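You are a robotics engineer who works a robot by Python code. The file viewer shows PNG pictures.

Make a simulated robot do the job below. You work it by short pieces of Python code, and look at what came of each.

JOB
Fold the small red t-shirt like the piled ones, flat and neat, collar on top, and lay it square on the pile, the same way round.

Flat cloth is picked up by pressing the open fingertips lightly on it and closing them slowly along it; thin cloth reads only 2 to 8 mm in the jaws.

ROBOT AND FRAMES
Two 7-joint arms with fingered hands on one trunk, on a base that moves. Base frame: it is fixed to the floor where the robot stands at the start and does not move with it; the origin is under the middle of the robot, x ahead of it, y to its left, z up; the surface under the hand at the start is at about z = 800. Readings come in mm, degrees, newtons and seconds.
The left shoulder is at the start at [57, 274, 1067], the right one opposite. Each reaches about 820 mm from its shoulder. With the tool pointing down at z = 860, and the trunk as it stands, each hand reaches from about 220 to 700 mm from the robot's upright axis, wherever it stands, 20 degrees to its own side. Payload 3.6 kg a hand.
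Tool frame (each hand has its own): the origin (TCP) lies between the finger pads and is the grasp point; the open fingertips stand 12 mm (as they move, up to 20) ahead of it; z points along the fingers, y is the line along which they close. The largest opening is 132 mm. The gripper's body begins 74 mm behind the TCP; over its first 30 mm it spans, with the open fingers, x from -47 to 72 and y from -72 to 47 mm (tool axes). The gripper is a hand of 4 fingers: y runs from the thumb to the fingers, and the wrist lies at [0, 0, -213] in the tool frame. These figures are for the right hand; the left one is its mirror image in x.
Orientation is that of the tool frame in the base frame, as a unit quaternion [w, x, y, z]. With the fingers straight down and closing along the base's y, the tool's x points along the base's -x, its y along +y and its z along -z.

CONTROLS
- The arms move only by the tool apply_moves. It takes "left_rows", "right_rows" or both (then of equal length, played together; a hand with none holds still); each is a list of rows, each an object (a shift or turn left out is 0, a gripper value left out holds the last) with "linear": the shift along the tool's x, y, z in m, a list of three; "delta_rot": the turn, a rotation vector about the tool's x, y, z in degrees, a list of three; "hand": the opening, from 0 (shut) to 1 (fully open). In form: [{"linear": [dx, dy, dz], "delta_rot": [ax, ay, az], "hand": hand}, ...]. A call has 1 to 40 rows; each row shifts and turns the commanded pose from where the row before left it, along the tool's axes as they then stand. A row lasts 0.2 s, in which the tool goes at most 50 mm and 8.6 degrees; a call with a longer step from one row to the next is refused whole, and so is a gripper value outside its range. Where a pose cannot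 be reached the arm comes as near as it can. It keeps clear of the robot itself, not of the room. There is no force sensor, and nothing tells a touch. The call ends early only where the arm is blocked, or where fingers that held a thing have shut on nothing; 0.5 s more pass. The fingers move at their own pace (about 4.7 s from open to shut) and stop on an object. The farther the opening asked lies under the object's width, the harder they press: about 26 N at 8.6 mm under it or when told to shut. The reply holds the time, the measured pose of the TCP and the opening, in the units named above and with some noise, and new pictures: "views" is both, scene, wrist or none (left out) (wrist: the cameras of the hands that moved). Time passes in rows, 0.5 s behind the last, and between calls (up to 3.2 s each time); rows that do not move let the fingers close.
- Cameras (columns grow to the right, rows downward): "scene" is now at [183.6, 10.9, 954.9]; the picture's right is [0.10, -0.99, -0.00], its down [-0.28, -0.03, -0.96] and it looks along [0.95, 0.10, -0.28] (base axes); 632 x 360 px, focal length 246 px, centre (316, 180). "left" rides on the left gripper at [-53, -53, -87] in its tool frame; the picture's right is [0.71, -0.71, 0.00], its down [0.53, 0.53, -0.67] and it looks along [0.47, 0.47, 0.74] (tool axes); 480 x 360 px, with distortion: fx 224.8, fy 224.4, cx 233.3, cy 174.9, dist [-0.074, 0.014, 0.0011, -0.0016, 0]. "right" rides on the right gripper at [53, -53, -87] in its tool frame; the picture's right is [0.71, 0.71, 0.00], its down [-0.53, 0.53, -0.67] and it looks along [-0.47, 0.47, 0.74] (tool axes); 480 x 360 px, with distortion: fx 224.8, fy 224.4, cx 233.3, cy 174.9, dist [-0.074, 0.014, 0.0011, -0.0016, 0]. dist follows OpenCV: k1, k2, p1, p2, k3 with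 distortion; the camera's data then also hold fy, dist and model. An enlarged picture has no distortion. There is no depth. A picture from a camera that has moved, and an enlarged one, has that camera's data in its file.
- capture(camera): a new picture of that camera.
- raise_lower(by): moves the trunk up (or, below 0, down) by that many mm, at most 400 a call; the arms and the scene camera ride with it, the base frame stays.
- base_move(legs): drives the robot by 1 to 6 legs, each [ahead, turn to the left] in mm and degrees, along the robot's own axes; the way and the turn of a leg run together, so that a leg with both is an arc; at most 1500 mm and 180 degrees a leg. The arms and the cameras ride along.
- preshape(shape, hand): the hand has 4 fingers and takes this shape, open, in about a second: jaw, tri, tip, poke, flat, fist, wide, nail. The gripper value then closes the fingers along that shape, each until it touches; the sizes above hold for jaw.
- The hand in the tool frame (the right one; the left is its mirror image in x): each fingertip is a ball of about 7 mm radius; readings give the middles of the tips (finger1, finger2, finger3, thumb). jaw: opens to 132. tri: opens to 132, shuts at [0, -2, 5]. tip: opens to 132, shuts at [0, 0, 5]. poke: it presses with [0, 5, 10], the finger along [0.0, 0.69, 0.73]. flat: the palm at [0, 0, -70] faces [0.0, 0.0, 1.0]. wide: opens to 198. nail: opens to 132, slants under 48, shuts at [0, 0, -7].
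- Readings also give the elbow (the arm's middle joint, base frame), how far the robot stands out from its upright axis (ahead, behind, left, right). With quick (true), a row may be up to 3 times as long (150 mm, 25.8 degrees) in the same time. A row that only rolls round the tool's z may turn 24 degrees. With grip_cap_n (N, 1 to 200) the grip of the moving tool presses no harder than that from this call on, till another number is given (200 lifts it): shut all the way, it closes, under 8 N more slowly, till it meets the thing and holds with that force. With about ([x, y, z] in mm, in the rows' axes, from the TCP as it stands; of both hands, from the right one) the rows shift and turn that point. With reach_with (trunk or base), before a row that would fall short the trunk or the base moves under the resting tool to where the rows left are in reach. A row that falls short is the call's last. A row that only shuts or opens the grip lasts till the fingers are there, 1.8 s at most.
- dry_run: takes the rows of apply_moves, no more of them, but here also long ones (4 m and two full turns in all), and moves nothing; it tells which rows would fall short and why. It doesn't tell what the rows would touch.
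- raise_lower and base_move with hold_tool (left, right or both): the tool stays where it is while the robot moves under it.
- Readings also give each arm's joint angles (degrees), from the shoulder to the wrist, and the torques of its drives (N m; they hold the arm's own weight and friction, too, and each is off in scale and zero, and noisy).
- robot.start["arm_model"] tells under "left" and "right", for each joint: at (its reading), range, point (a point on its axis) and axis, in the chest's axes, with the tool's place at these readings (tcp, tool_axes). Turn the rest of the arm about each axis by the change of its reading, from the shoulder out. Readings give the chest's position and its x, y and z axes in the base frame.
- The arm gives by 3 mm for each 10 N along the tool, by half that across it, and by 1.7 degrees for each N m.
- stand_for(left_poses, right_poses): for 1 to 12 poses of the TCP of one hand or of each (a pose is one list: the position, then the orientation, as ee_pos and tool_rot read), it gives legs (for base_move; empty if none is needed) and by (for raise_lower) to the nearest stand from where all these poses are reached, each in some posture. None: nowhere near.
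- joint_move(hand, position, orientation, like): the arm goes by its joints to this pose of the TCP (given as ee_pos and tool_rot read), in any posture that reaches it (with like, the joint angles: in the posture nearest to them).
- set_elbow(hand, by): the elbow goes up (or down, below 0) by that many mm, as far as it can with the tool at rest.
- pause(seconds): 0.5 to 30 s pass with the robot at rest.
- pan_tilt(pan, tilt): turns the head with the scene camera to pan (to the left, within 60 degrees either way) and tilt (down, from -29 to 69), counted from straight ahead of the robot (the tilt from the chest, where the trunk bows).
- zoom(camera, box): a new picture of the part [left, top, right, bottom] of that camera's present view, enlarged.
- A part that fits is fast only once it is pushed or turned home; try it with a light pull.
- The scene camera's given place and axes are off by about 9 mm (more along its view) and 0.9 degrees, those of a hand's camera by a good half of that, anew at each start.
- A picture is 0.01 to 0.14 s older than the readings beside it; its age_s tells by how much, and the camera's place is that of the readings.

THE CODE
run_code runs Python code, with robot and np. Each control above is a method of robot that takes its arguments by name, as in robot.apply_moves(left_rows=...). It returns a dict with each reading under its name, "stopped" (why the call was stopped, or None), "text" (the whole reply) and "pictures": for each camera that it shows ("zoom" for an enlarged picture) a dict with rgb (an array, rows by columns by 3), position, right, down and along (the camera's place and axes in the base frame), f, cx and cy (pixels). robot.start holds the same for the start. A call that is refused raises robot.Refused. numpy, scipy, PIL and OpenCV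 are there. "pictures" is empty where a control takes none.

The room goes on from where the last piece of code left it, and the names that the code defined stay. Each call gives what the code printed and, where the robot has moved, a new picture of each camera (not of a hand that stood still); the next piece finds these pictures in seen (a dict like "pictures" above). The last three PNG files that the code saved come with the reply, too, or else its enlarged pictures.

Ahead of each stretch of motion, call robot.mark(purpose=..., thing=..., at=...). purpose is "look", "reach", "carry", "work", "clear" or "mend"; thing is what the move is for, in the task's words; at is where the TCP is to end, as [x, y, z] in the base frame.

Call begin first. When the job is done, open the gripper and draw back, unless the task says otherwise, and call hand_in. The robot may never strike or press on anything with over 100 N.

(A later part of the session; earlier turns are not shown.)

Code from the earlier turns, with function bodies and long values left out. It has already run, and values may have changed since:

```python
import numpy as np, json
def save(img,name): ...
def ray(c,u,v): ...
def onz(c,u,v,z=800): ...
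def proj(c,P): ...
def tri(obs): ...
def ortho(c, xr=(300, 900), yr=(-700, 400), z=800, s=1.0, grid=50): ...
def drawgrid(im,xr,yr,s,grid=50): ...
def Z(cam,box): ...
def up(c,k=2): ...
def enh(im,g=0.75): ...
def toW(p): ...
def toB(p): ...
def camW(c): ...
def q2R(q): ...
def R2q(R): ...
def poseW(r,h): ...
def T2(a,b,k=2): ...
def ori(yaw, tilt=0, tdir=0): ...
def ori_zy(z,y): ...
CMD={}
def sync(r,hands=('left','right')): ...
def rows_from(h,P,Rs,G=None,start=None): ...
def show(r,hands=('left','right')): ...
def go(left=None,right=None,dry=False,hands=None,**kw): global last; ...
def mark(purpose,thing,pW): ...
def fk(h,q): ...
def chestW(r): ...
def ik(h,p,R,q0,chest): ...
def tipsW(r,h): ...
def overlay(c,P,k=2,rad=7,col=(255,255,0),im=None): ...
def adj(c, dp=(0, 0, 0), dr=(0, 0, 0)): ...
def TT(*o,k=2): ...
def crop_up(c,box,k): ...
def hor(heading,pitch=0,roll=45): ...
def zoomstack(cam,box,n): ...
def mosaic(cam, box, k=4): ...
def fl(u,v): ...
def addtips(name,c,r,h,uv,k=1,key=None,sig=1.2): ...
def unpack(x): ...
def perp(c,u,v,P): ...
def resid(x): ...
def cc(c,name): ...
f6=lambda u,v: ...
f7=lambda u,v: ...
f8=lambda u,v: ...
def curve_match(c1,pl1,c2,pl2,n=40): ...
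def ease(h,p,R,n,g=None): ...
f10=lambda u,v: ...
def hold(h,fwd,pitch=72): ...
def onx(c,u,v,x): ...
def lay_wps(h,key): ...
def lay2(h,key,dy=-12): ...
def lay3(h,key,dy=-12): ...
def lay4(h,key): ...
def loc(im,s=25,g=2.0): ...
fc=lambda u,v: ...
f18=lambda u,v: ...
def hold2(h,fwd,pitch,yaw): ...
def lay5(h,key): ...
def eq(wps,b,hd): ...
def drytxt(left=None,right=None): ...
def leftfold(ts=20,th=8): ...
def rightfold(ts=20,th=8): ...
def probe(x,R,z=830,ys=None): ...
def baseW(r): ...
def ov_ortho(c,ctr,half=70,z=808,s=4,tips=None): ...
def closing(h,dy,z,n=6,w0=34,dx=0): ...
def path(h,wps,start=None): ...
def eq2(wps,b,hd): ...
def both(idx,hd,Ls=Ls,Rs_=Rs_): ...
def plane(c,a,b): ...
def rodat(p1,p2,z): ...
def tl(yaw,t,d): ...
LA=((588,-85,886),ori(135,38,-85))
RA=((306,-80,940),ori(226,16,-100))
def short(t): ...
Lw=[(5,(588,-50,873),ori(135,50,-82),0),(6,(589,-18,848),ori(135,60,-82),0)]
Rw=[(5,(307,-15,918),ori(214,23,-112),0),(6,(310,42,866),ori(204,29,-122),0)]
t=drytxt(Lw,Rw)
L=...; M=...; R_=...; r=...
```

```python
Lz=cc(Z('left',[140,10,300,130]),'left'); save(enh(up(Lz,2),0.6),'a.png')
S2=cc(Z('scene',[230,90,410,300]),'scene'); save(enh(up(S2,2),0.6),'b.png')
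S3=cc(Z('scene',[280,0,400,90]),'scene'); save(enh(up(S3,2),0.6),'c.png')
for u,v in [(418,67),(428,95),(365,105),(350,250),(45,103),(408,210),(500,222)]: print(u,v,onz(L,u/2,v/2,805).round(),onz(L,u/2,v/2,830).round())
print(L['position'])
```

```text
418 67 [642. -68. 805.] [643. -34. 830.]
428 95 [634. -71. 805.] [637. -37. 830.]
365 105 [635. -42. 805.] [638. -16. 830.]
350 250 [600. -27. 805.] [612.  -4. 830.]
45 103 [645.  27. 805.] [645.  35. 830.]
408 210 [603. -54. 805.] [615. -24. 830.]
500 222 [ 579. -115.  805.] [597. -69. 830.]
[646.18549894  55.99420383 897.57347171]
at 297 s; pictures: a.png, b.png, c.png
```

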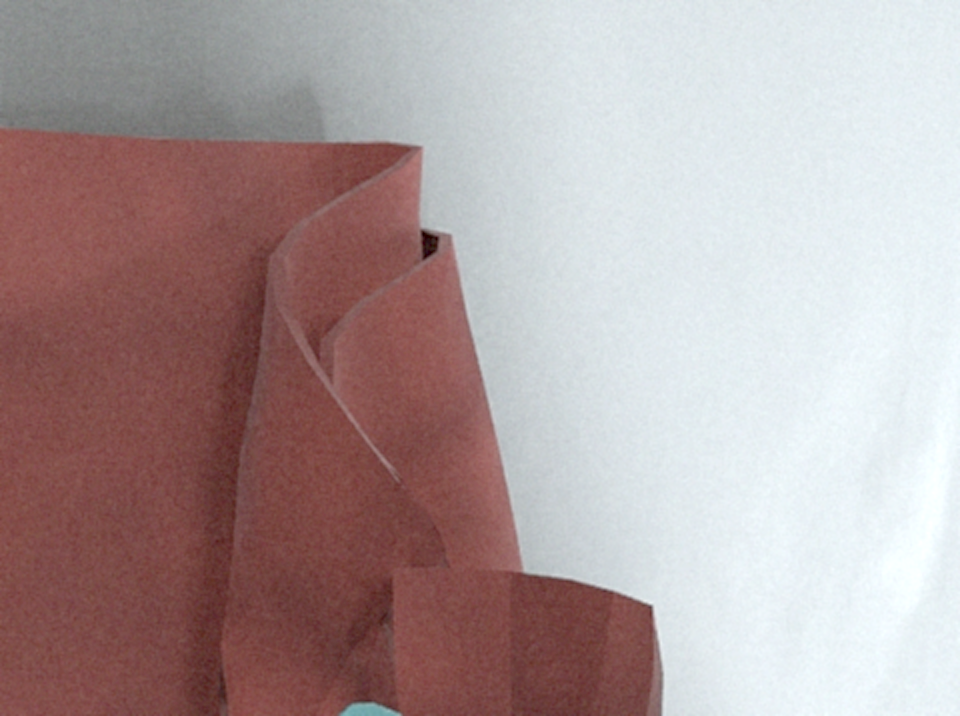

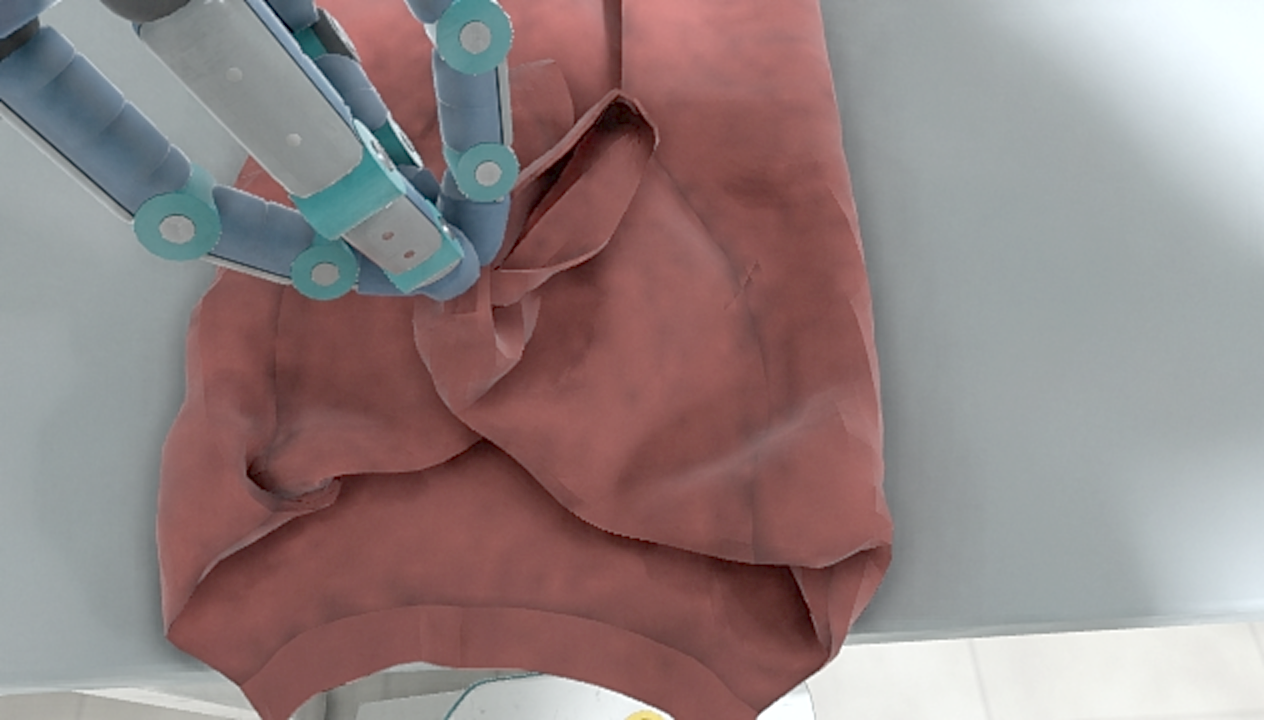

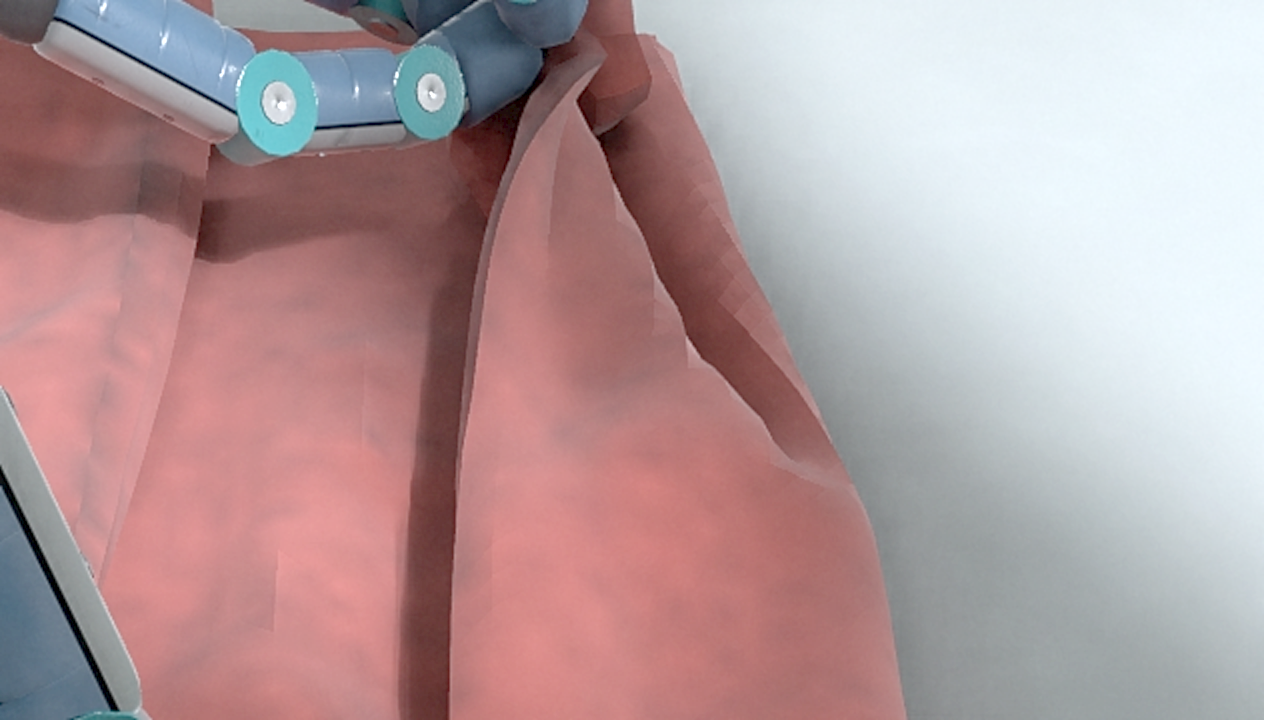

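```python
for rt in (29,25,22):
    Lw=[(7,(590,14,846),ori(135,62,-84),0)]
    Rw=[(7,(314,66,856),ori(204,rt,-126),0)]
    t=drytxt(Lw,Rw);print(rt,t)
    if 'every row' in t: break
def look(box=(130,0,570,360),yr=(-200,200),z=810):
    global M,L,R_
    M=cc(mosaic('scene',list(box),2.0),'scene'); save(enh(M['rgb'],0.6),'a.png')
    save(enh(ortho(M,(180,720),yr,z,1.8),0.6),'b.png')
    L=cc(robot.capture(camera='left')['pictures']['left'],'left');R_=cc(robot.capture(camera='right')['pictures']['right'],'right')
    save(np.hstack([enh(up(L,2)),enh(up(R_,2))]),'c.png')
if 'every row' in t:
    mark('work','red t-shirt, right side',(314,66,856))
    r=go(left=Lw,right=Rw); look()
```

```text
29 every row is in reach
left 7 rows, max step 4.6 mm 0.4 deg
right 7 rows, max step 3.8 mm 0.3 deg
t 299.1 stopped None
left p [589.7  13.9 846.4] err [-0.3 -0.1  0.4] z [ 0.1  -0.87 -0.47] y [-0.67  0.3  -0.68] w 0.0 q [52.0, 16.0, -47.0, 54.0, -73.0, 53.0, -38.0] elb [ 315.  330. 1004.]
right p [314.1  66.3 855.7] err [ 0.1  0.3 -0.3] z [-0.29 -0.4  -0.87] y [-0.85 -0.31  0.43] w 1.0 q [90.0, -3.0, -94.0, 73.0, -71.0, 90.0, 72.0] elb [ 388. -119. 1148.]
chest [  55.   -0. 1178.]
at 299 s; pictures: scene, right, left, a.png, b.png, c.png
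```

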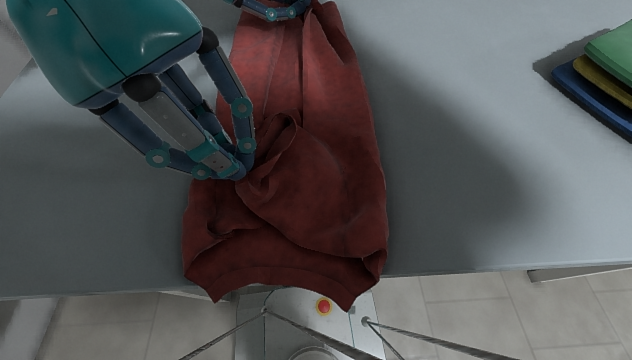

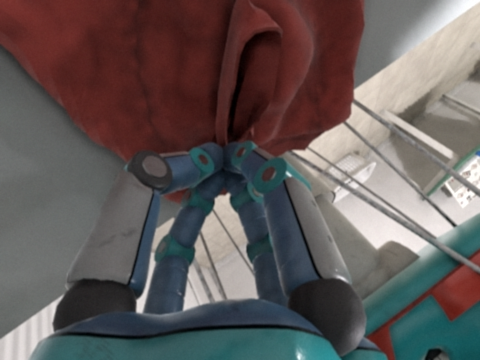

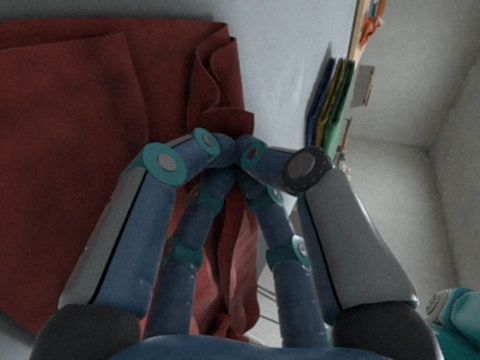

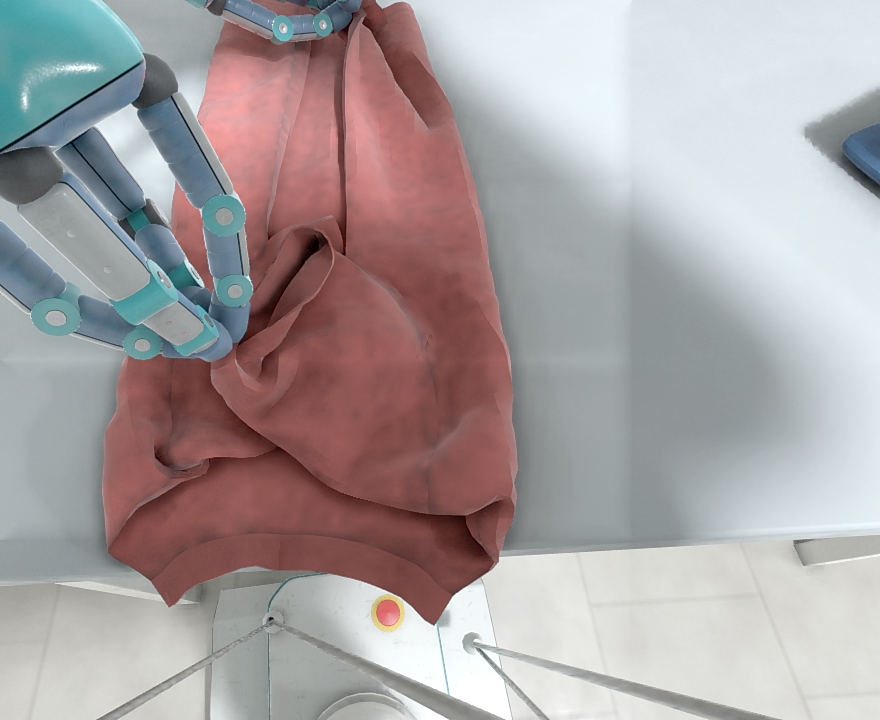

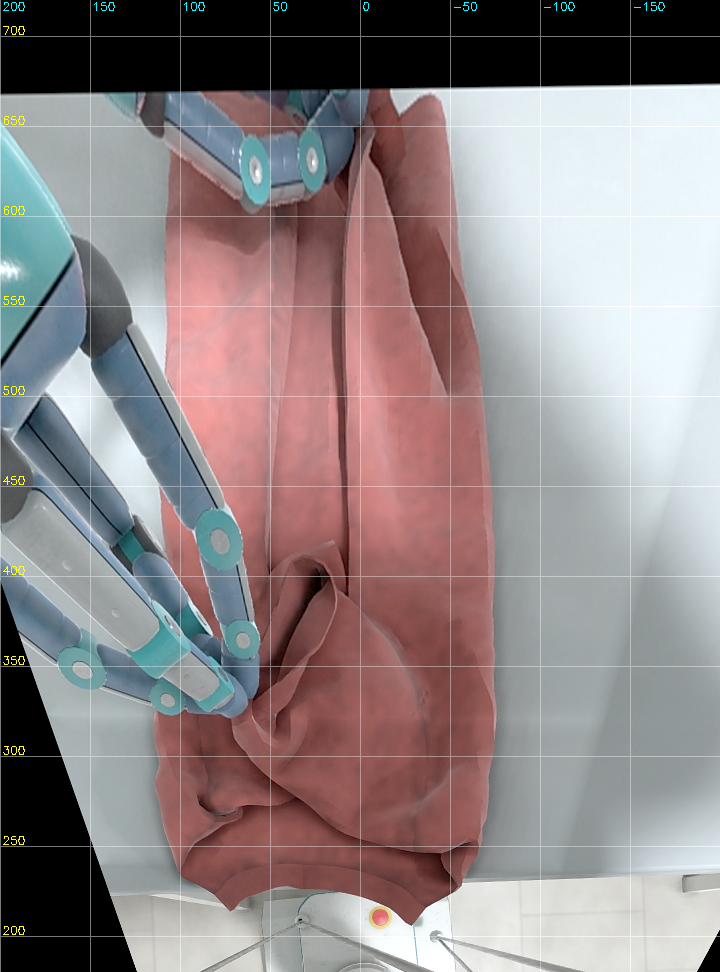

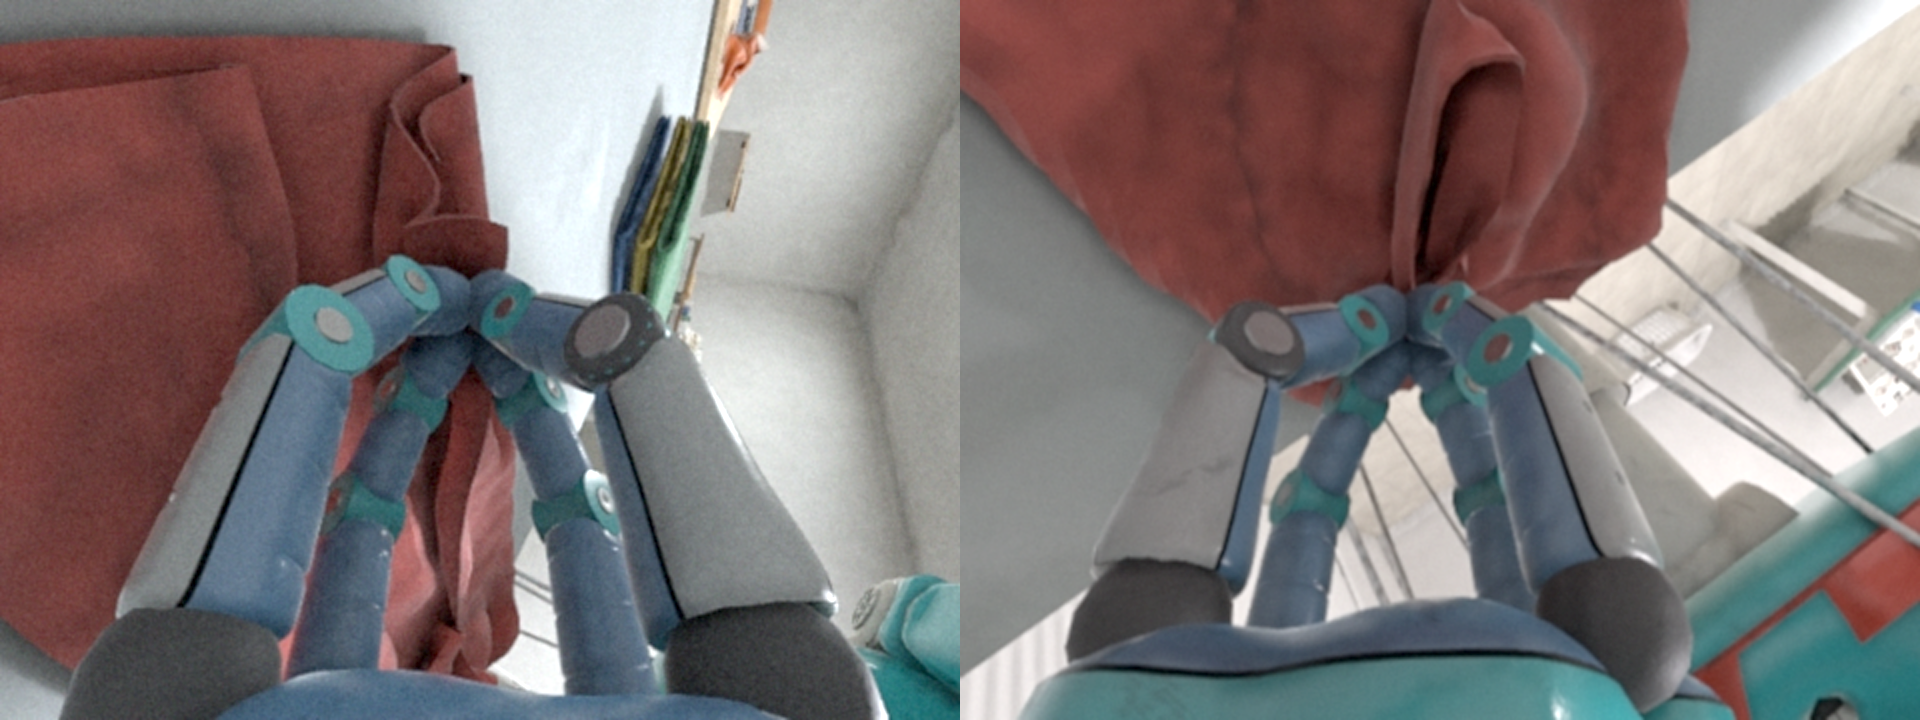

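```python
Lw=[(4,(587,-18,872),ori(135,54,-82),0),(5,(584,-62,880),ori(135,44,-78),0)]
Rw=[(9,(315,60,857),None,0)]
t=drytxt(Lw,Rw);print(t)
if 'every row' in t:
    mark('mend','red t-shirt, right side',(584,-62,880))
    r=go(left=Lw,right=Rw); look()
```

```text
every row is in reach
left 9 rows, max step 11.5 mm 2.1 deg
right 9 rows, max step 0.7 mm 0.0 deg
t 301.5 stopped None
left p [584.1 -61.8 881.1] err [0.1 0.2 1.1] z [ 0.15 -0.68 -0.72] y [-0.66  0.48 -0.58] w 0.0 q [67.0, 13.0, -63.0, 61.0, -93.0, 48.0, -2.0] elb [ 354.  292. 1066.]
right p [315.2  60.4 857.4] err [0.2 0.4 0.4] z [-0.29 -0.39 -0.87] y [-0.85 -0.31  0.42] w 1.0 q [90.0, -2.0, -94.0, 75.0, -71.0, 90.0, 72.0] elb [ 392. -125. 1150.]
chest [  55.   -0. 1178.]
at 303 s; pictures: scene, right, left, a.png, b.png, c.png
```

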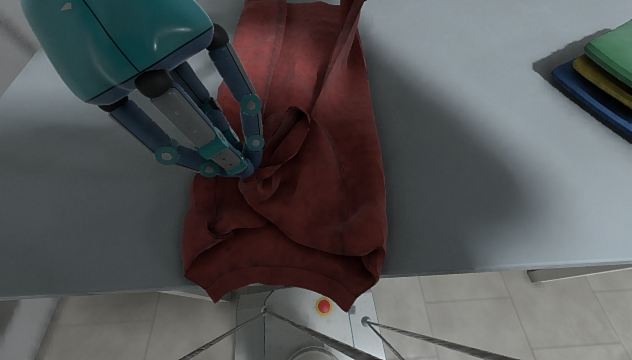

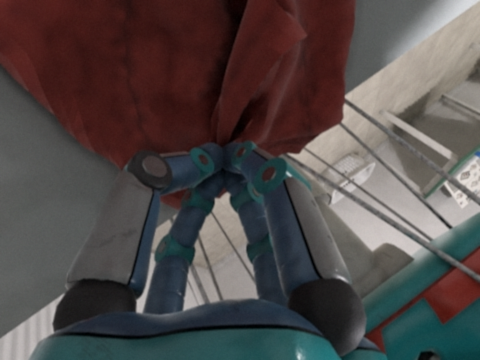

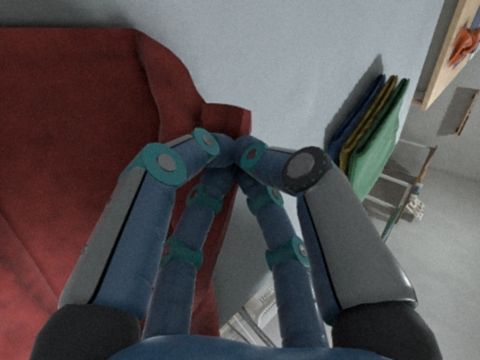

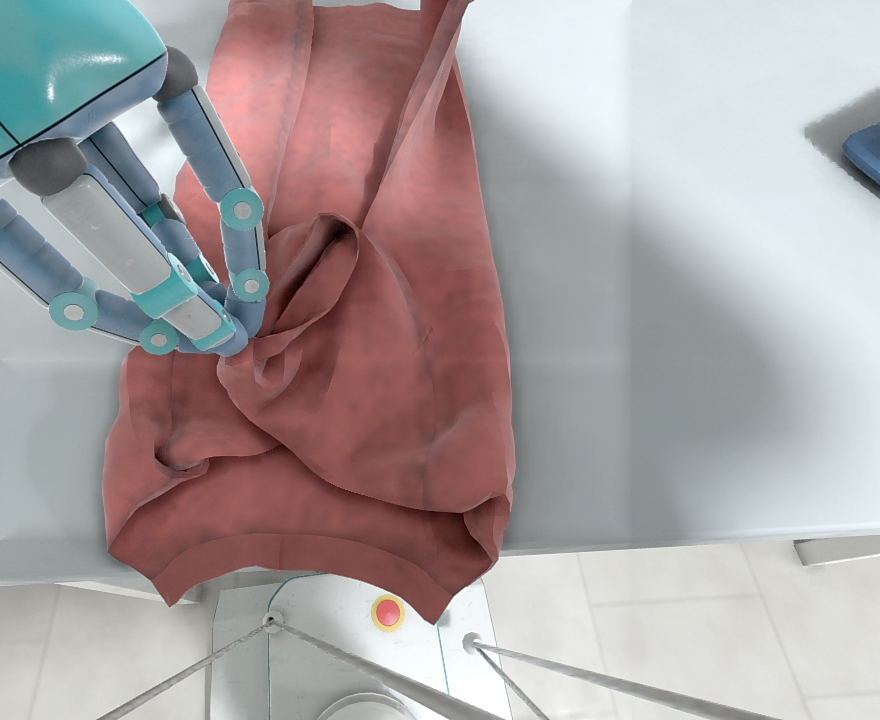

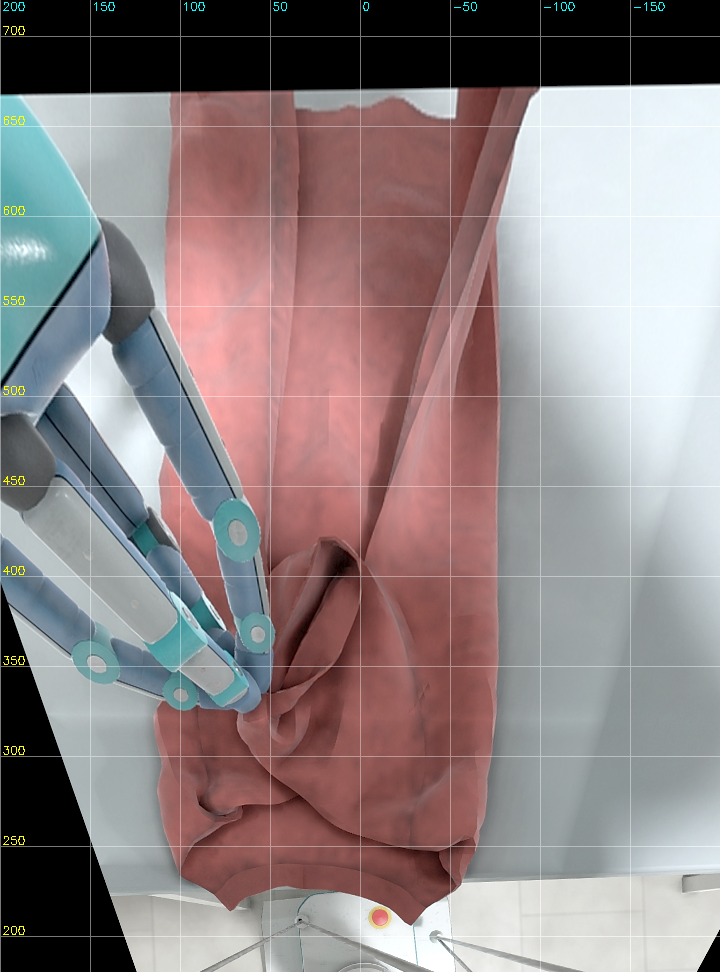

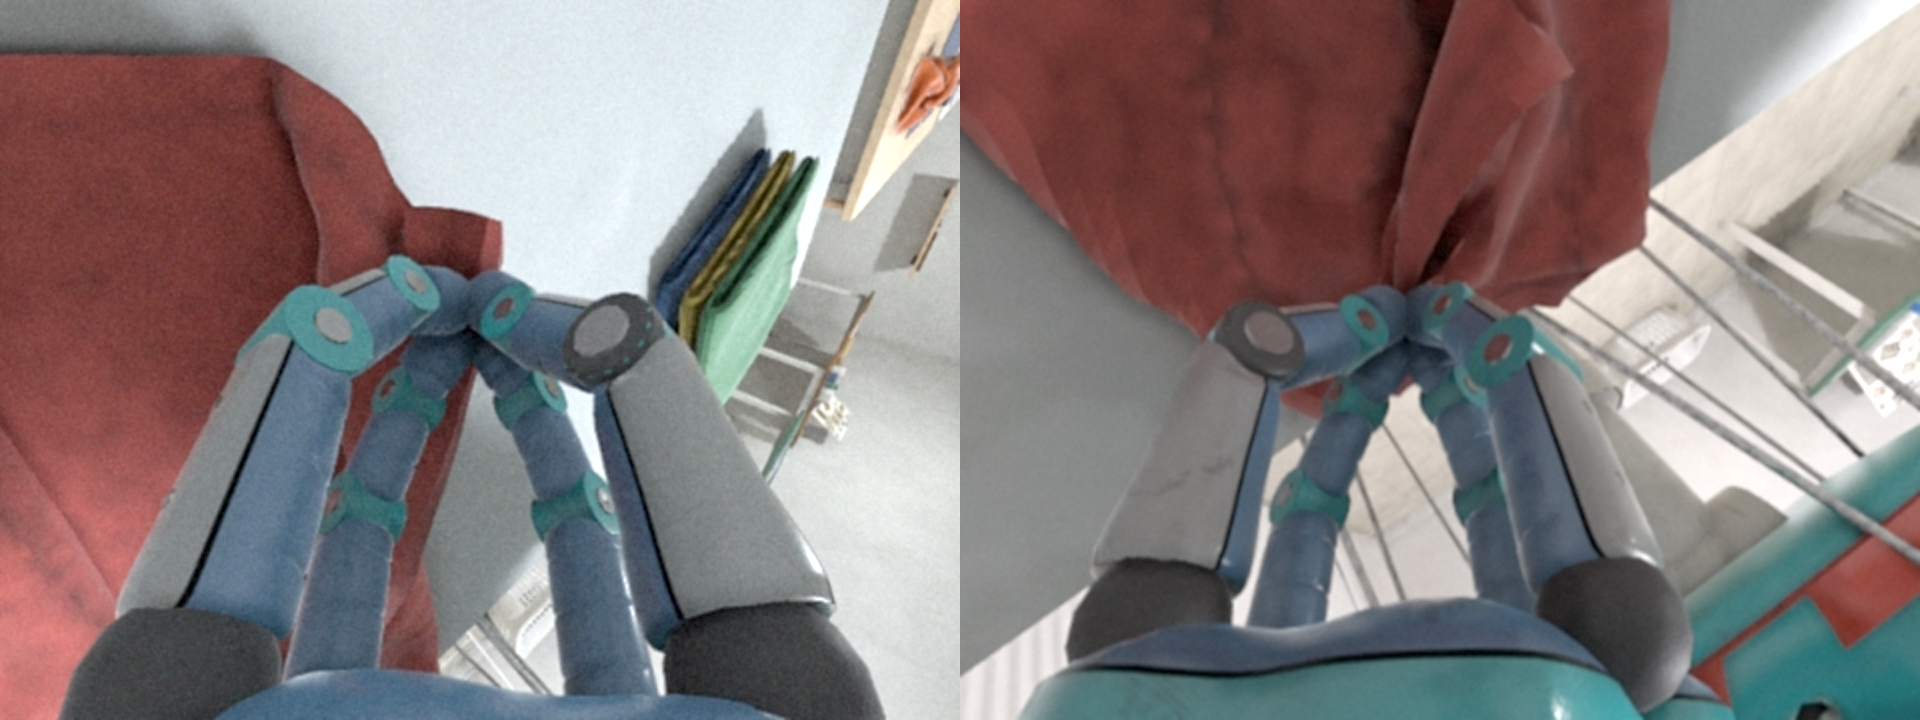

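```python
print([onz(L,u/2,v/2,806).round() for u,v in [(272,58),(245,56),(100,56)]])
Lw=[(4,(587,-42,868),ori(135,57,-82),0),(5,(589,-20,852),ori(135,70,-85),0)]
Rw=[(9,(314,64,858),None,0)]
t=drytxt(Lw,Rw);print(t)
if 'every row' in t:
    mark('work','red t-shirt, right side',(589,-20,852))
    r=go(left=Lw,right=Rw); look()
```

```text
[array([644., -60., 806.]), array([645., -53., 806.]), array([647., -20., 806.])]
every row is in reach
left 9 rows, max step 6.0 mm 3.4 deg
right 9 rows, max step 0.5 mm 0.0 deg
t 308.9 stopped None
left p [588.6 -20.5 853.2] err [-0.4 -0.5  1.2] z [ 0.09 -0.94 -0.34] y [-0.66  0.2  -0.72] w 0.0 q [51.0, 9.0, -42.0, 46.0, -67.0, 55.0, -48.0] elb [314. 297. 997.]
right p [314.6  63.7 858. ] err [ 0.6 -0.3  0. ] z [-0.29 -0.4  -0.87] y [-0.85 -0.31  0.43] w 1.0 q [90.0, -2.0, -94.0, 74.0, -71.0, 90.0, 72.0] elb [ 390. -121. 1150.]
chest [  55.   -0. 1178.]
at 309 s; pictures: scene, right, left, a.png, b.png, c.png
```

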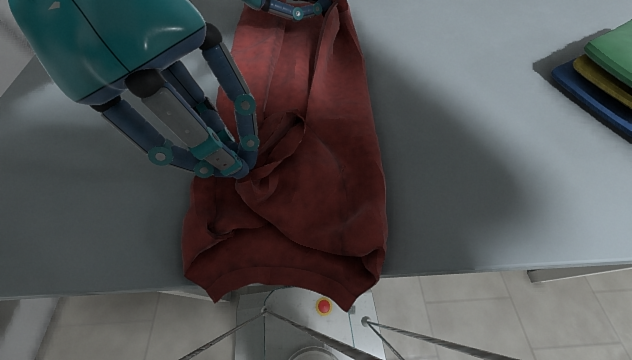

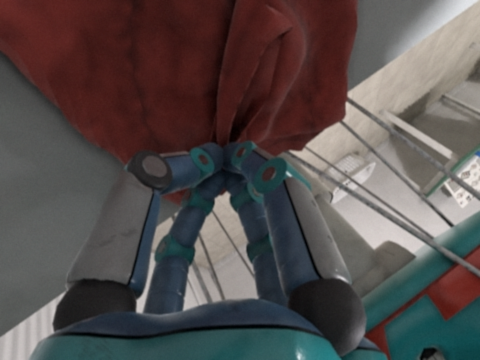

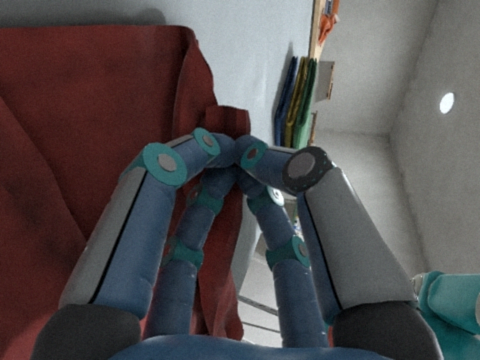

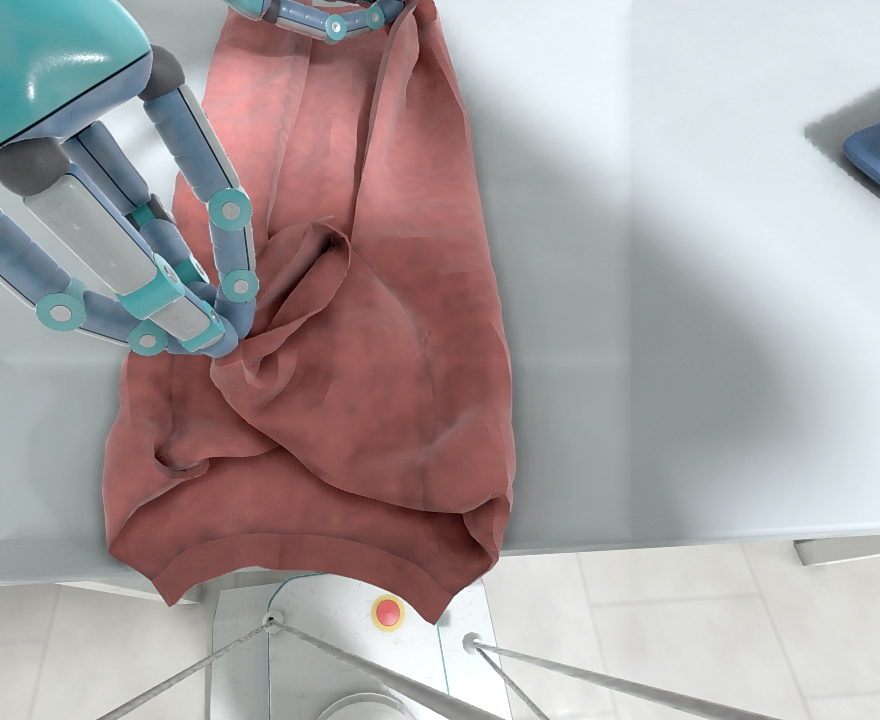

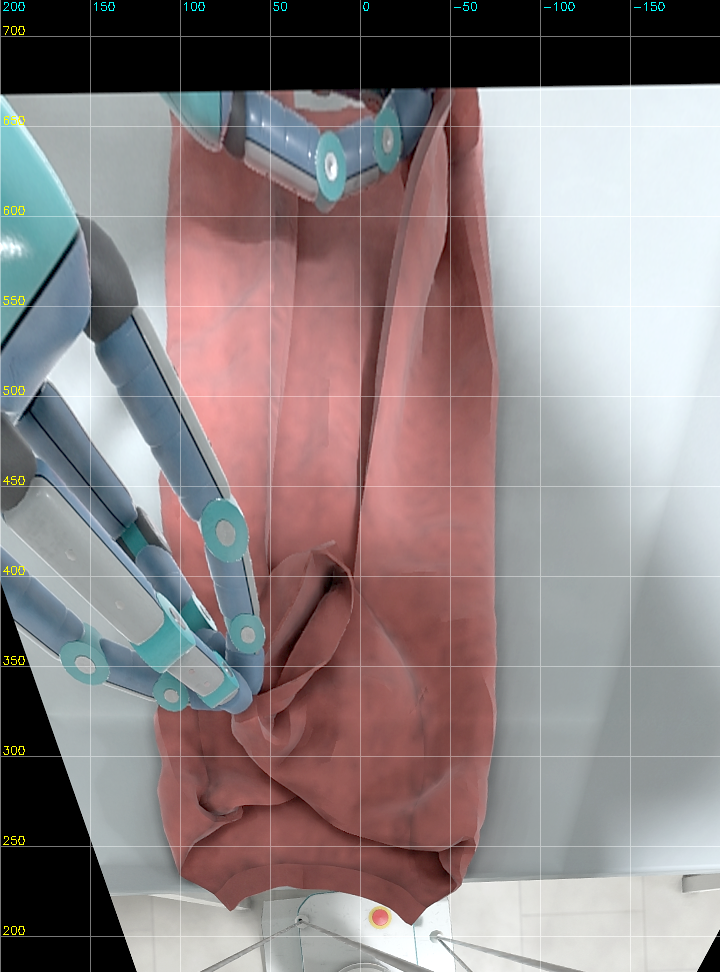

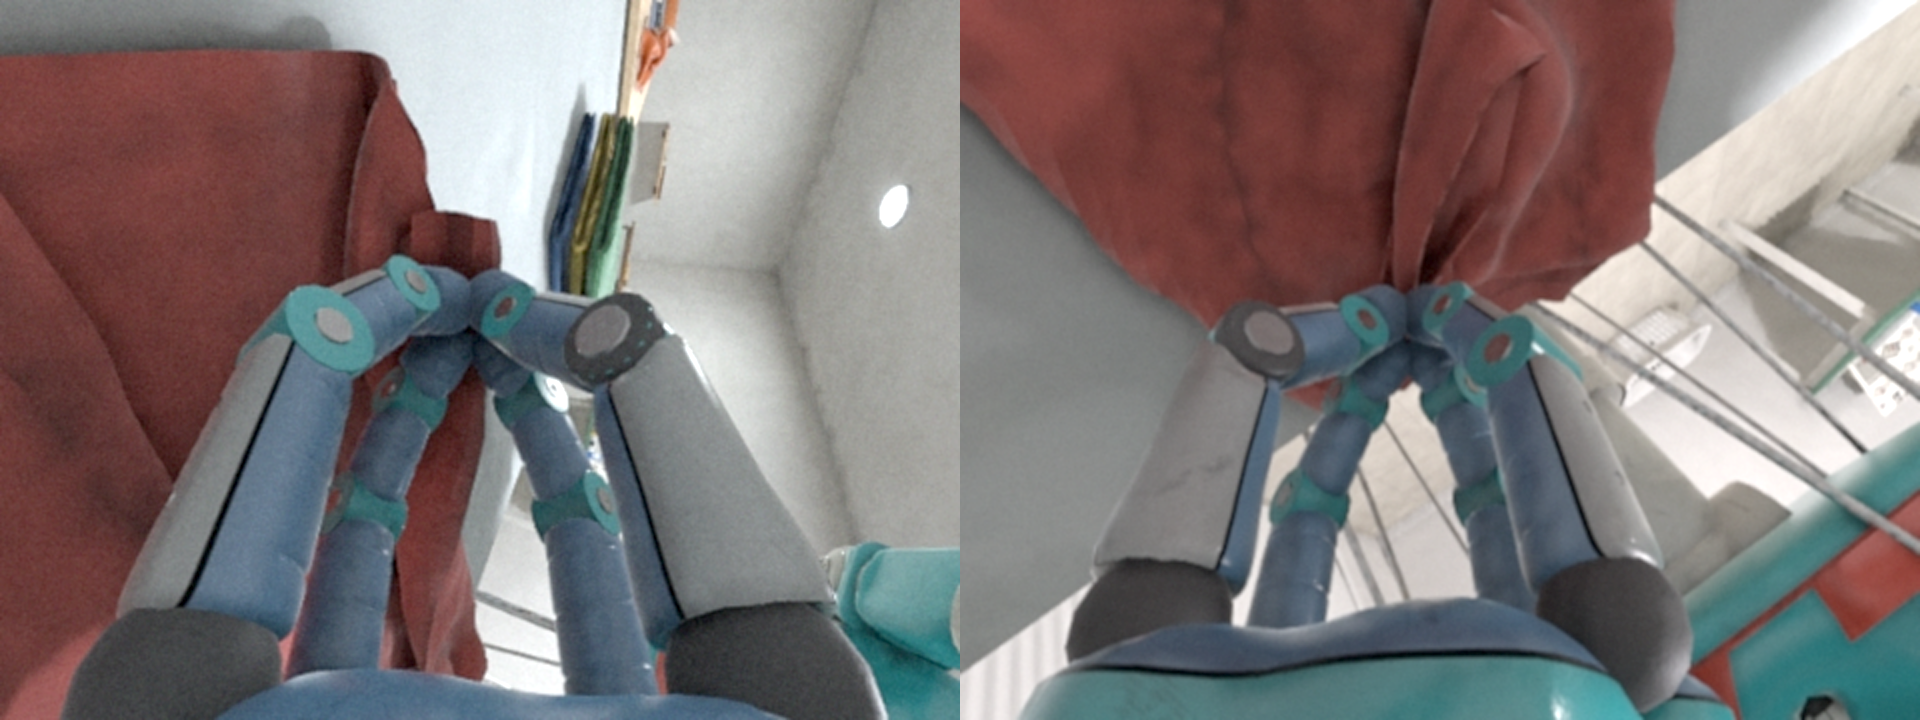

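```python
Lw=[(5,(589,-15,850),None,34),(4,(588,30,866),ori(135,62,-80),34),(6,(570,110,925),ori(135,30,-50),34)]
Rw=[(5,(315,67,858),None,34),(4,(320,66,900),ori(206,18,-126),34),(6,(350,-60,950),ori(215,0,0),34)]
t=drytxt(Lw,Rw);print(t)
if 'every row' in t:
    mark('clear','red t-shirt',(350,-60,950))
    r=go(left=Lw,right=Rw); look()
```

```text
every row is in reach
left 15 rows, max step 19.8 mm 6.5 deg
right 15 rows, max step 34.0 mm 3.4 deg
t 313.1 stopped None
left p [569.8 110.1 926.4] err [-0.2  0.1  1.4] z [ 0.32 -0.38 -0.87] y [-0.62  0.61 -0.5 ] w 33.0 q [68.0, 40.0, -65.0, 95.0, -110.0, 61.0, 17.0] elb [ 335.  428. 1118.]
right p [350.  -60.3 949.6] err [-0.  -0.3 -0.4] z [-0.  0. -1.] y [-0.82 -0.57 -0.  ] w 34.5 q [95.0, 40.0, -89.0, 128.0, -90.0, 73.0, 77.0] elb [ 423. -327. 1248.]
chest [  55.   -0. 1178.]
at 313 s; pictures: scene, right, left, a.png, b.png, c.png
```

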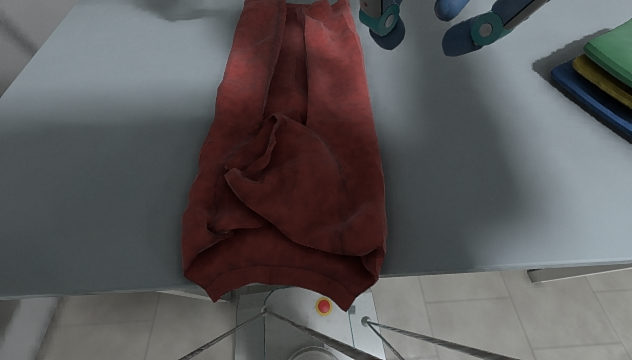

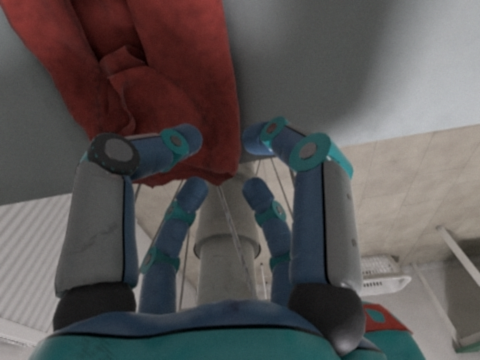

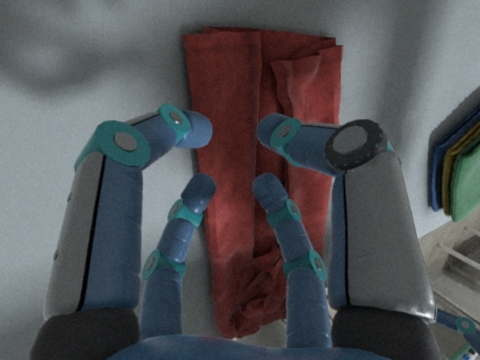

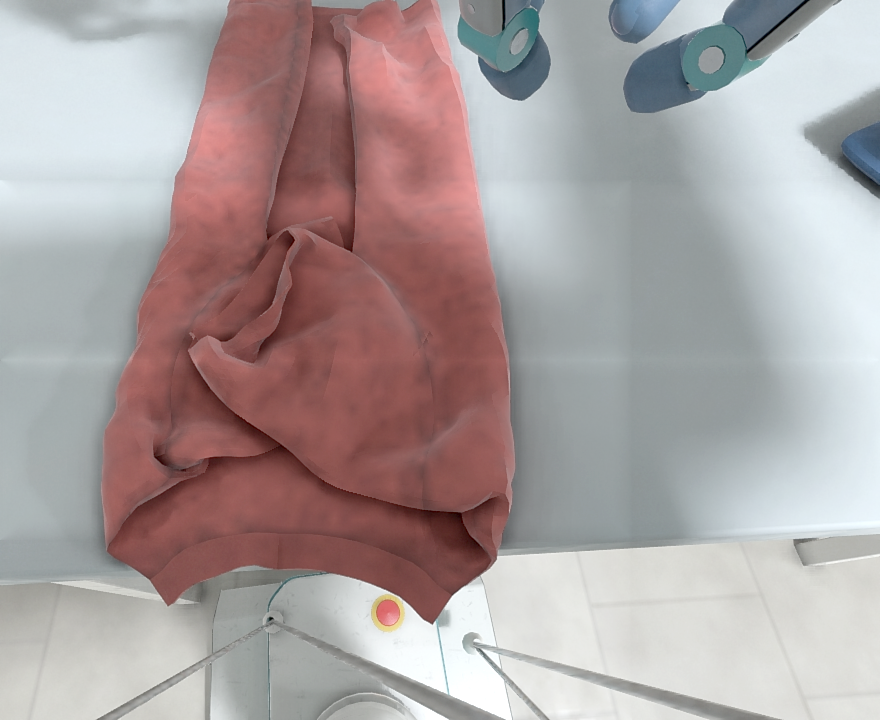

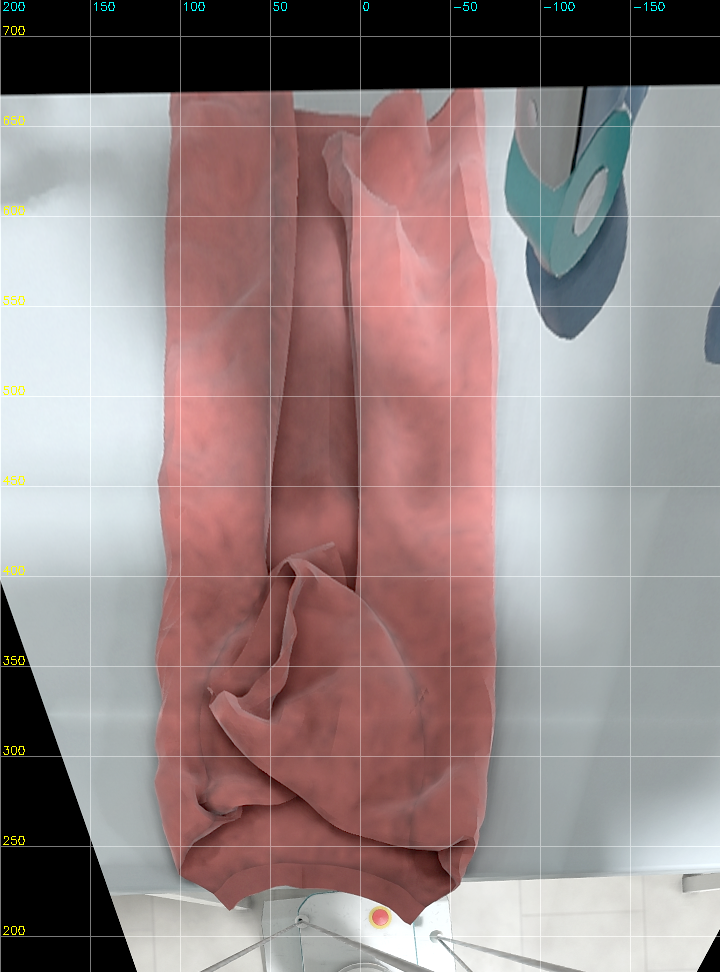

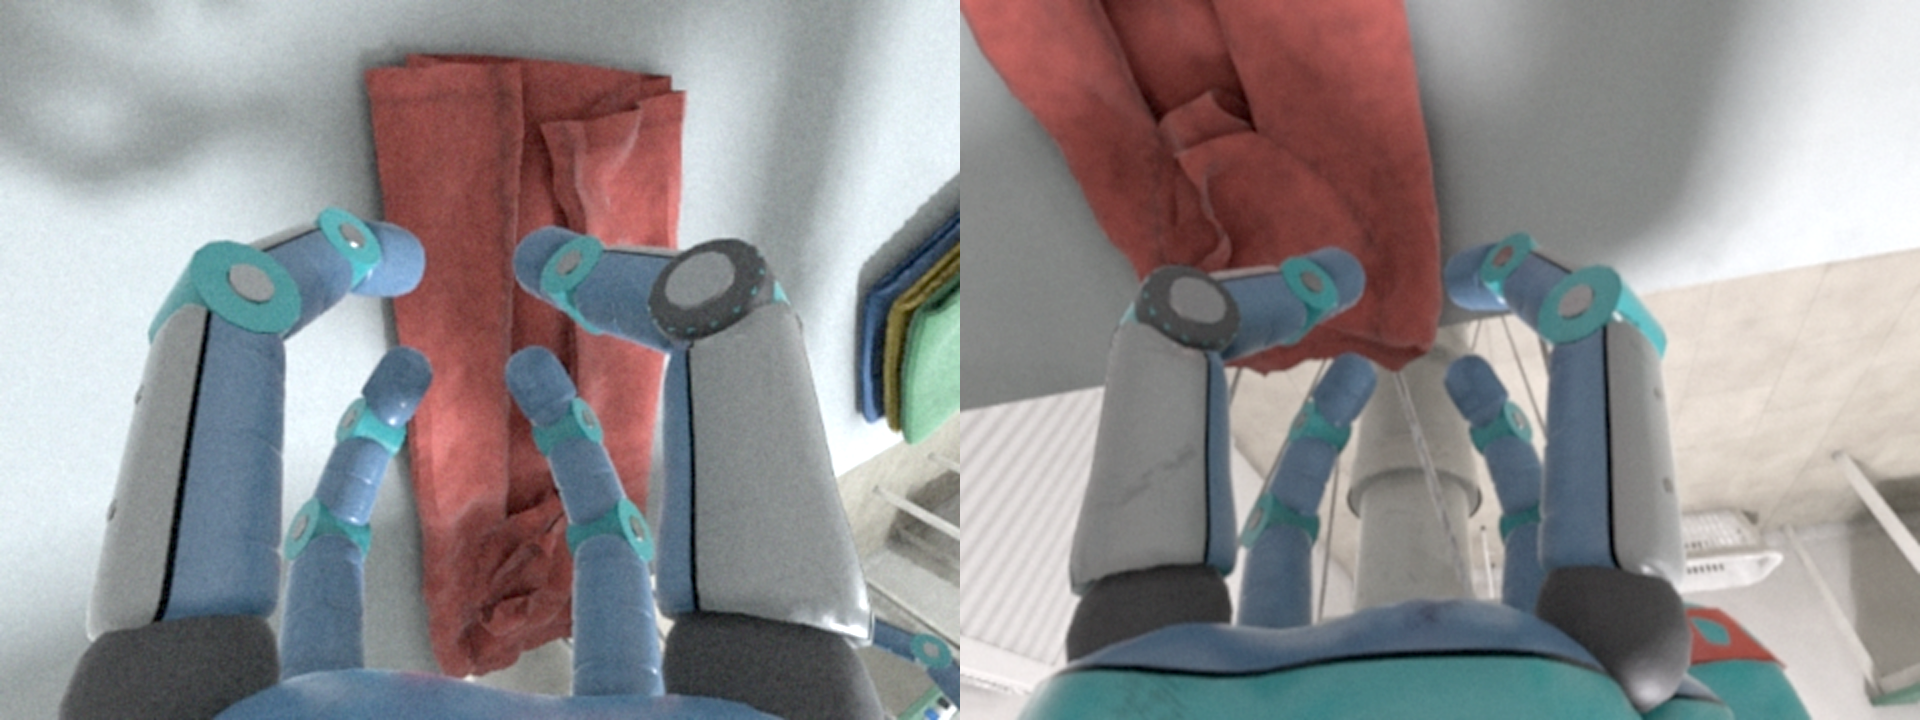

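```python
S2=cc(Z('scene',[200,100,380,280]),'scene'); save(enh(up(S2,2),0.6),'a.png')
R2=cc(Z('right',[50,20,210,140]),'right'); save(enh(up(R2,2),0.6),'c.png')
Lz=cc(Z('left',[160,10,370,168]),'left'); save(ov_ortho(Lz,(590,20),110,808,4),'b.png'); print(Lz['position'])
```

```text
[ 607.79406628  146.00266988 1018.8017995 ]
at 313 s; pictures: a.png, c.png, b.png
```

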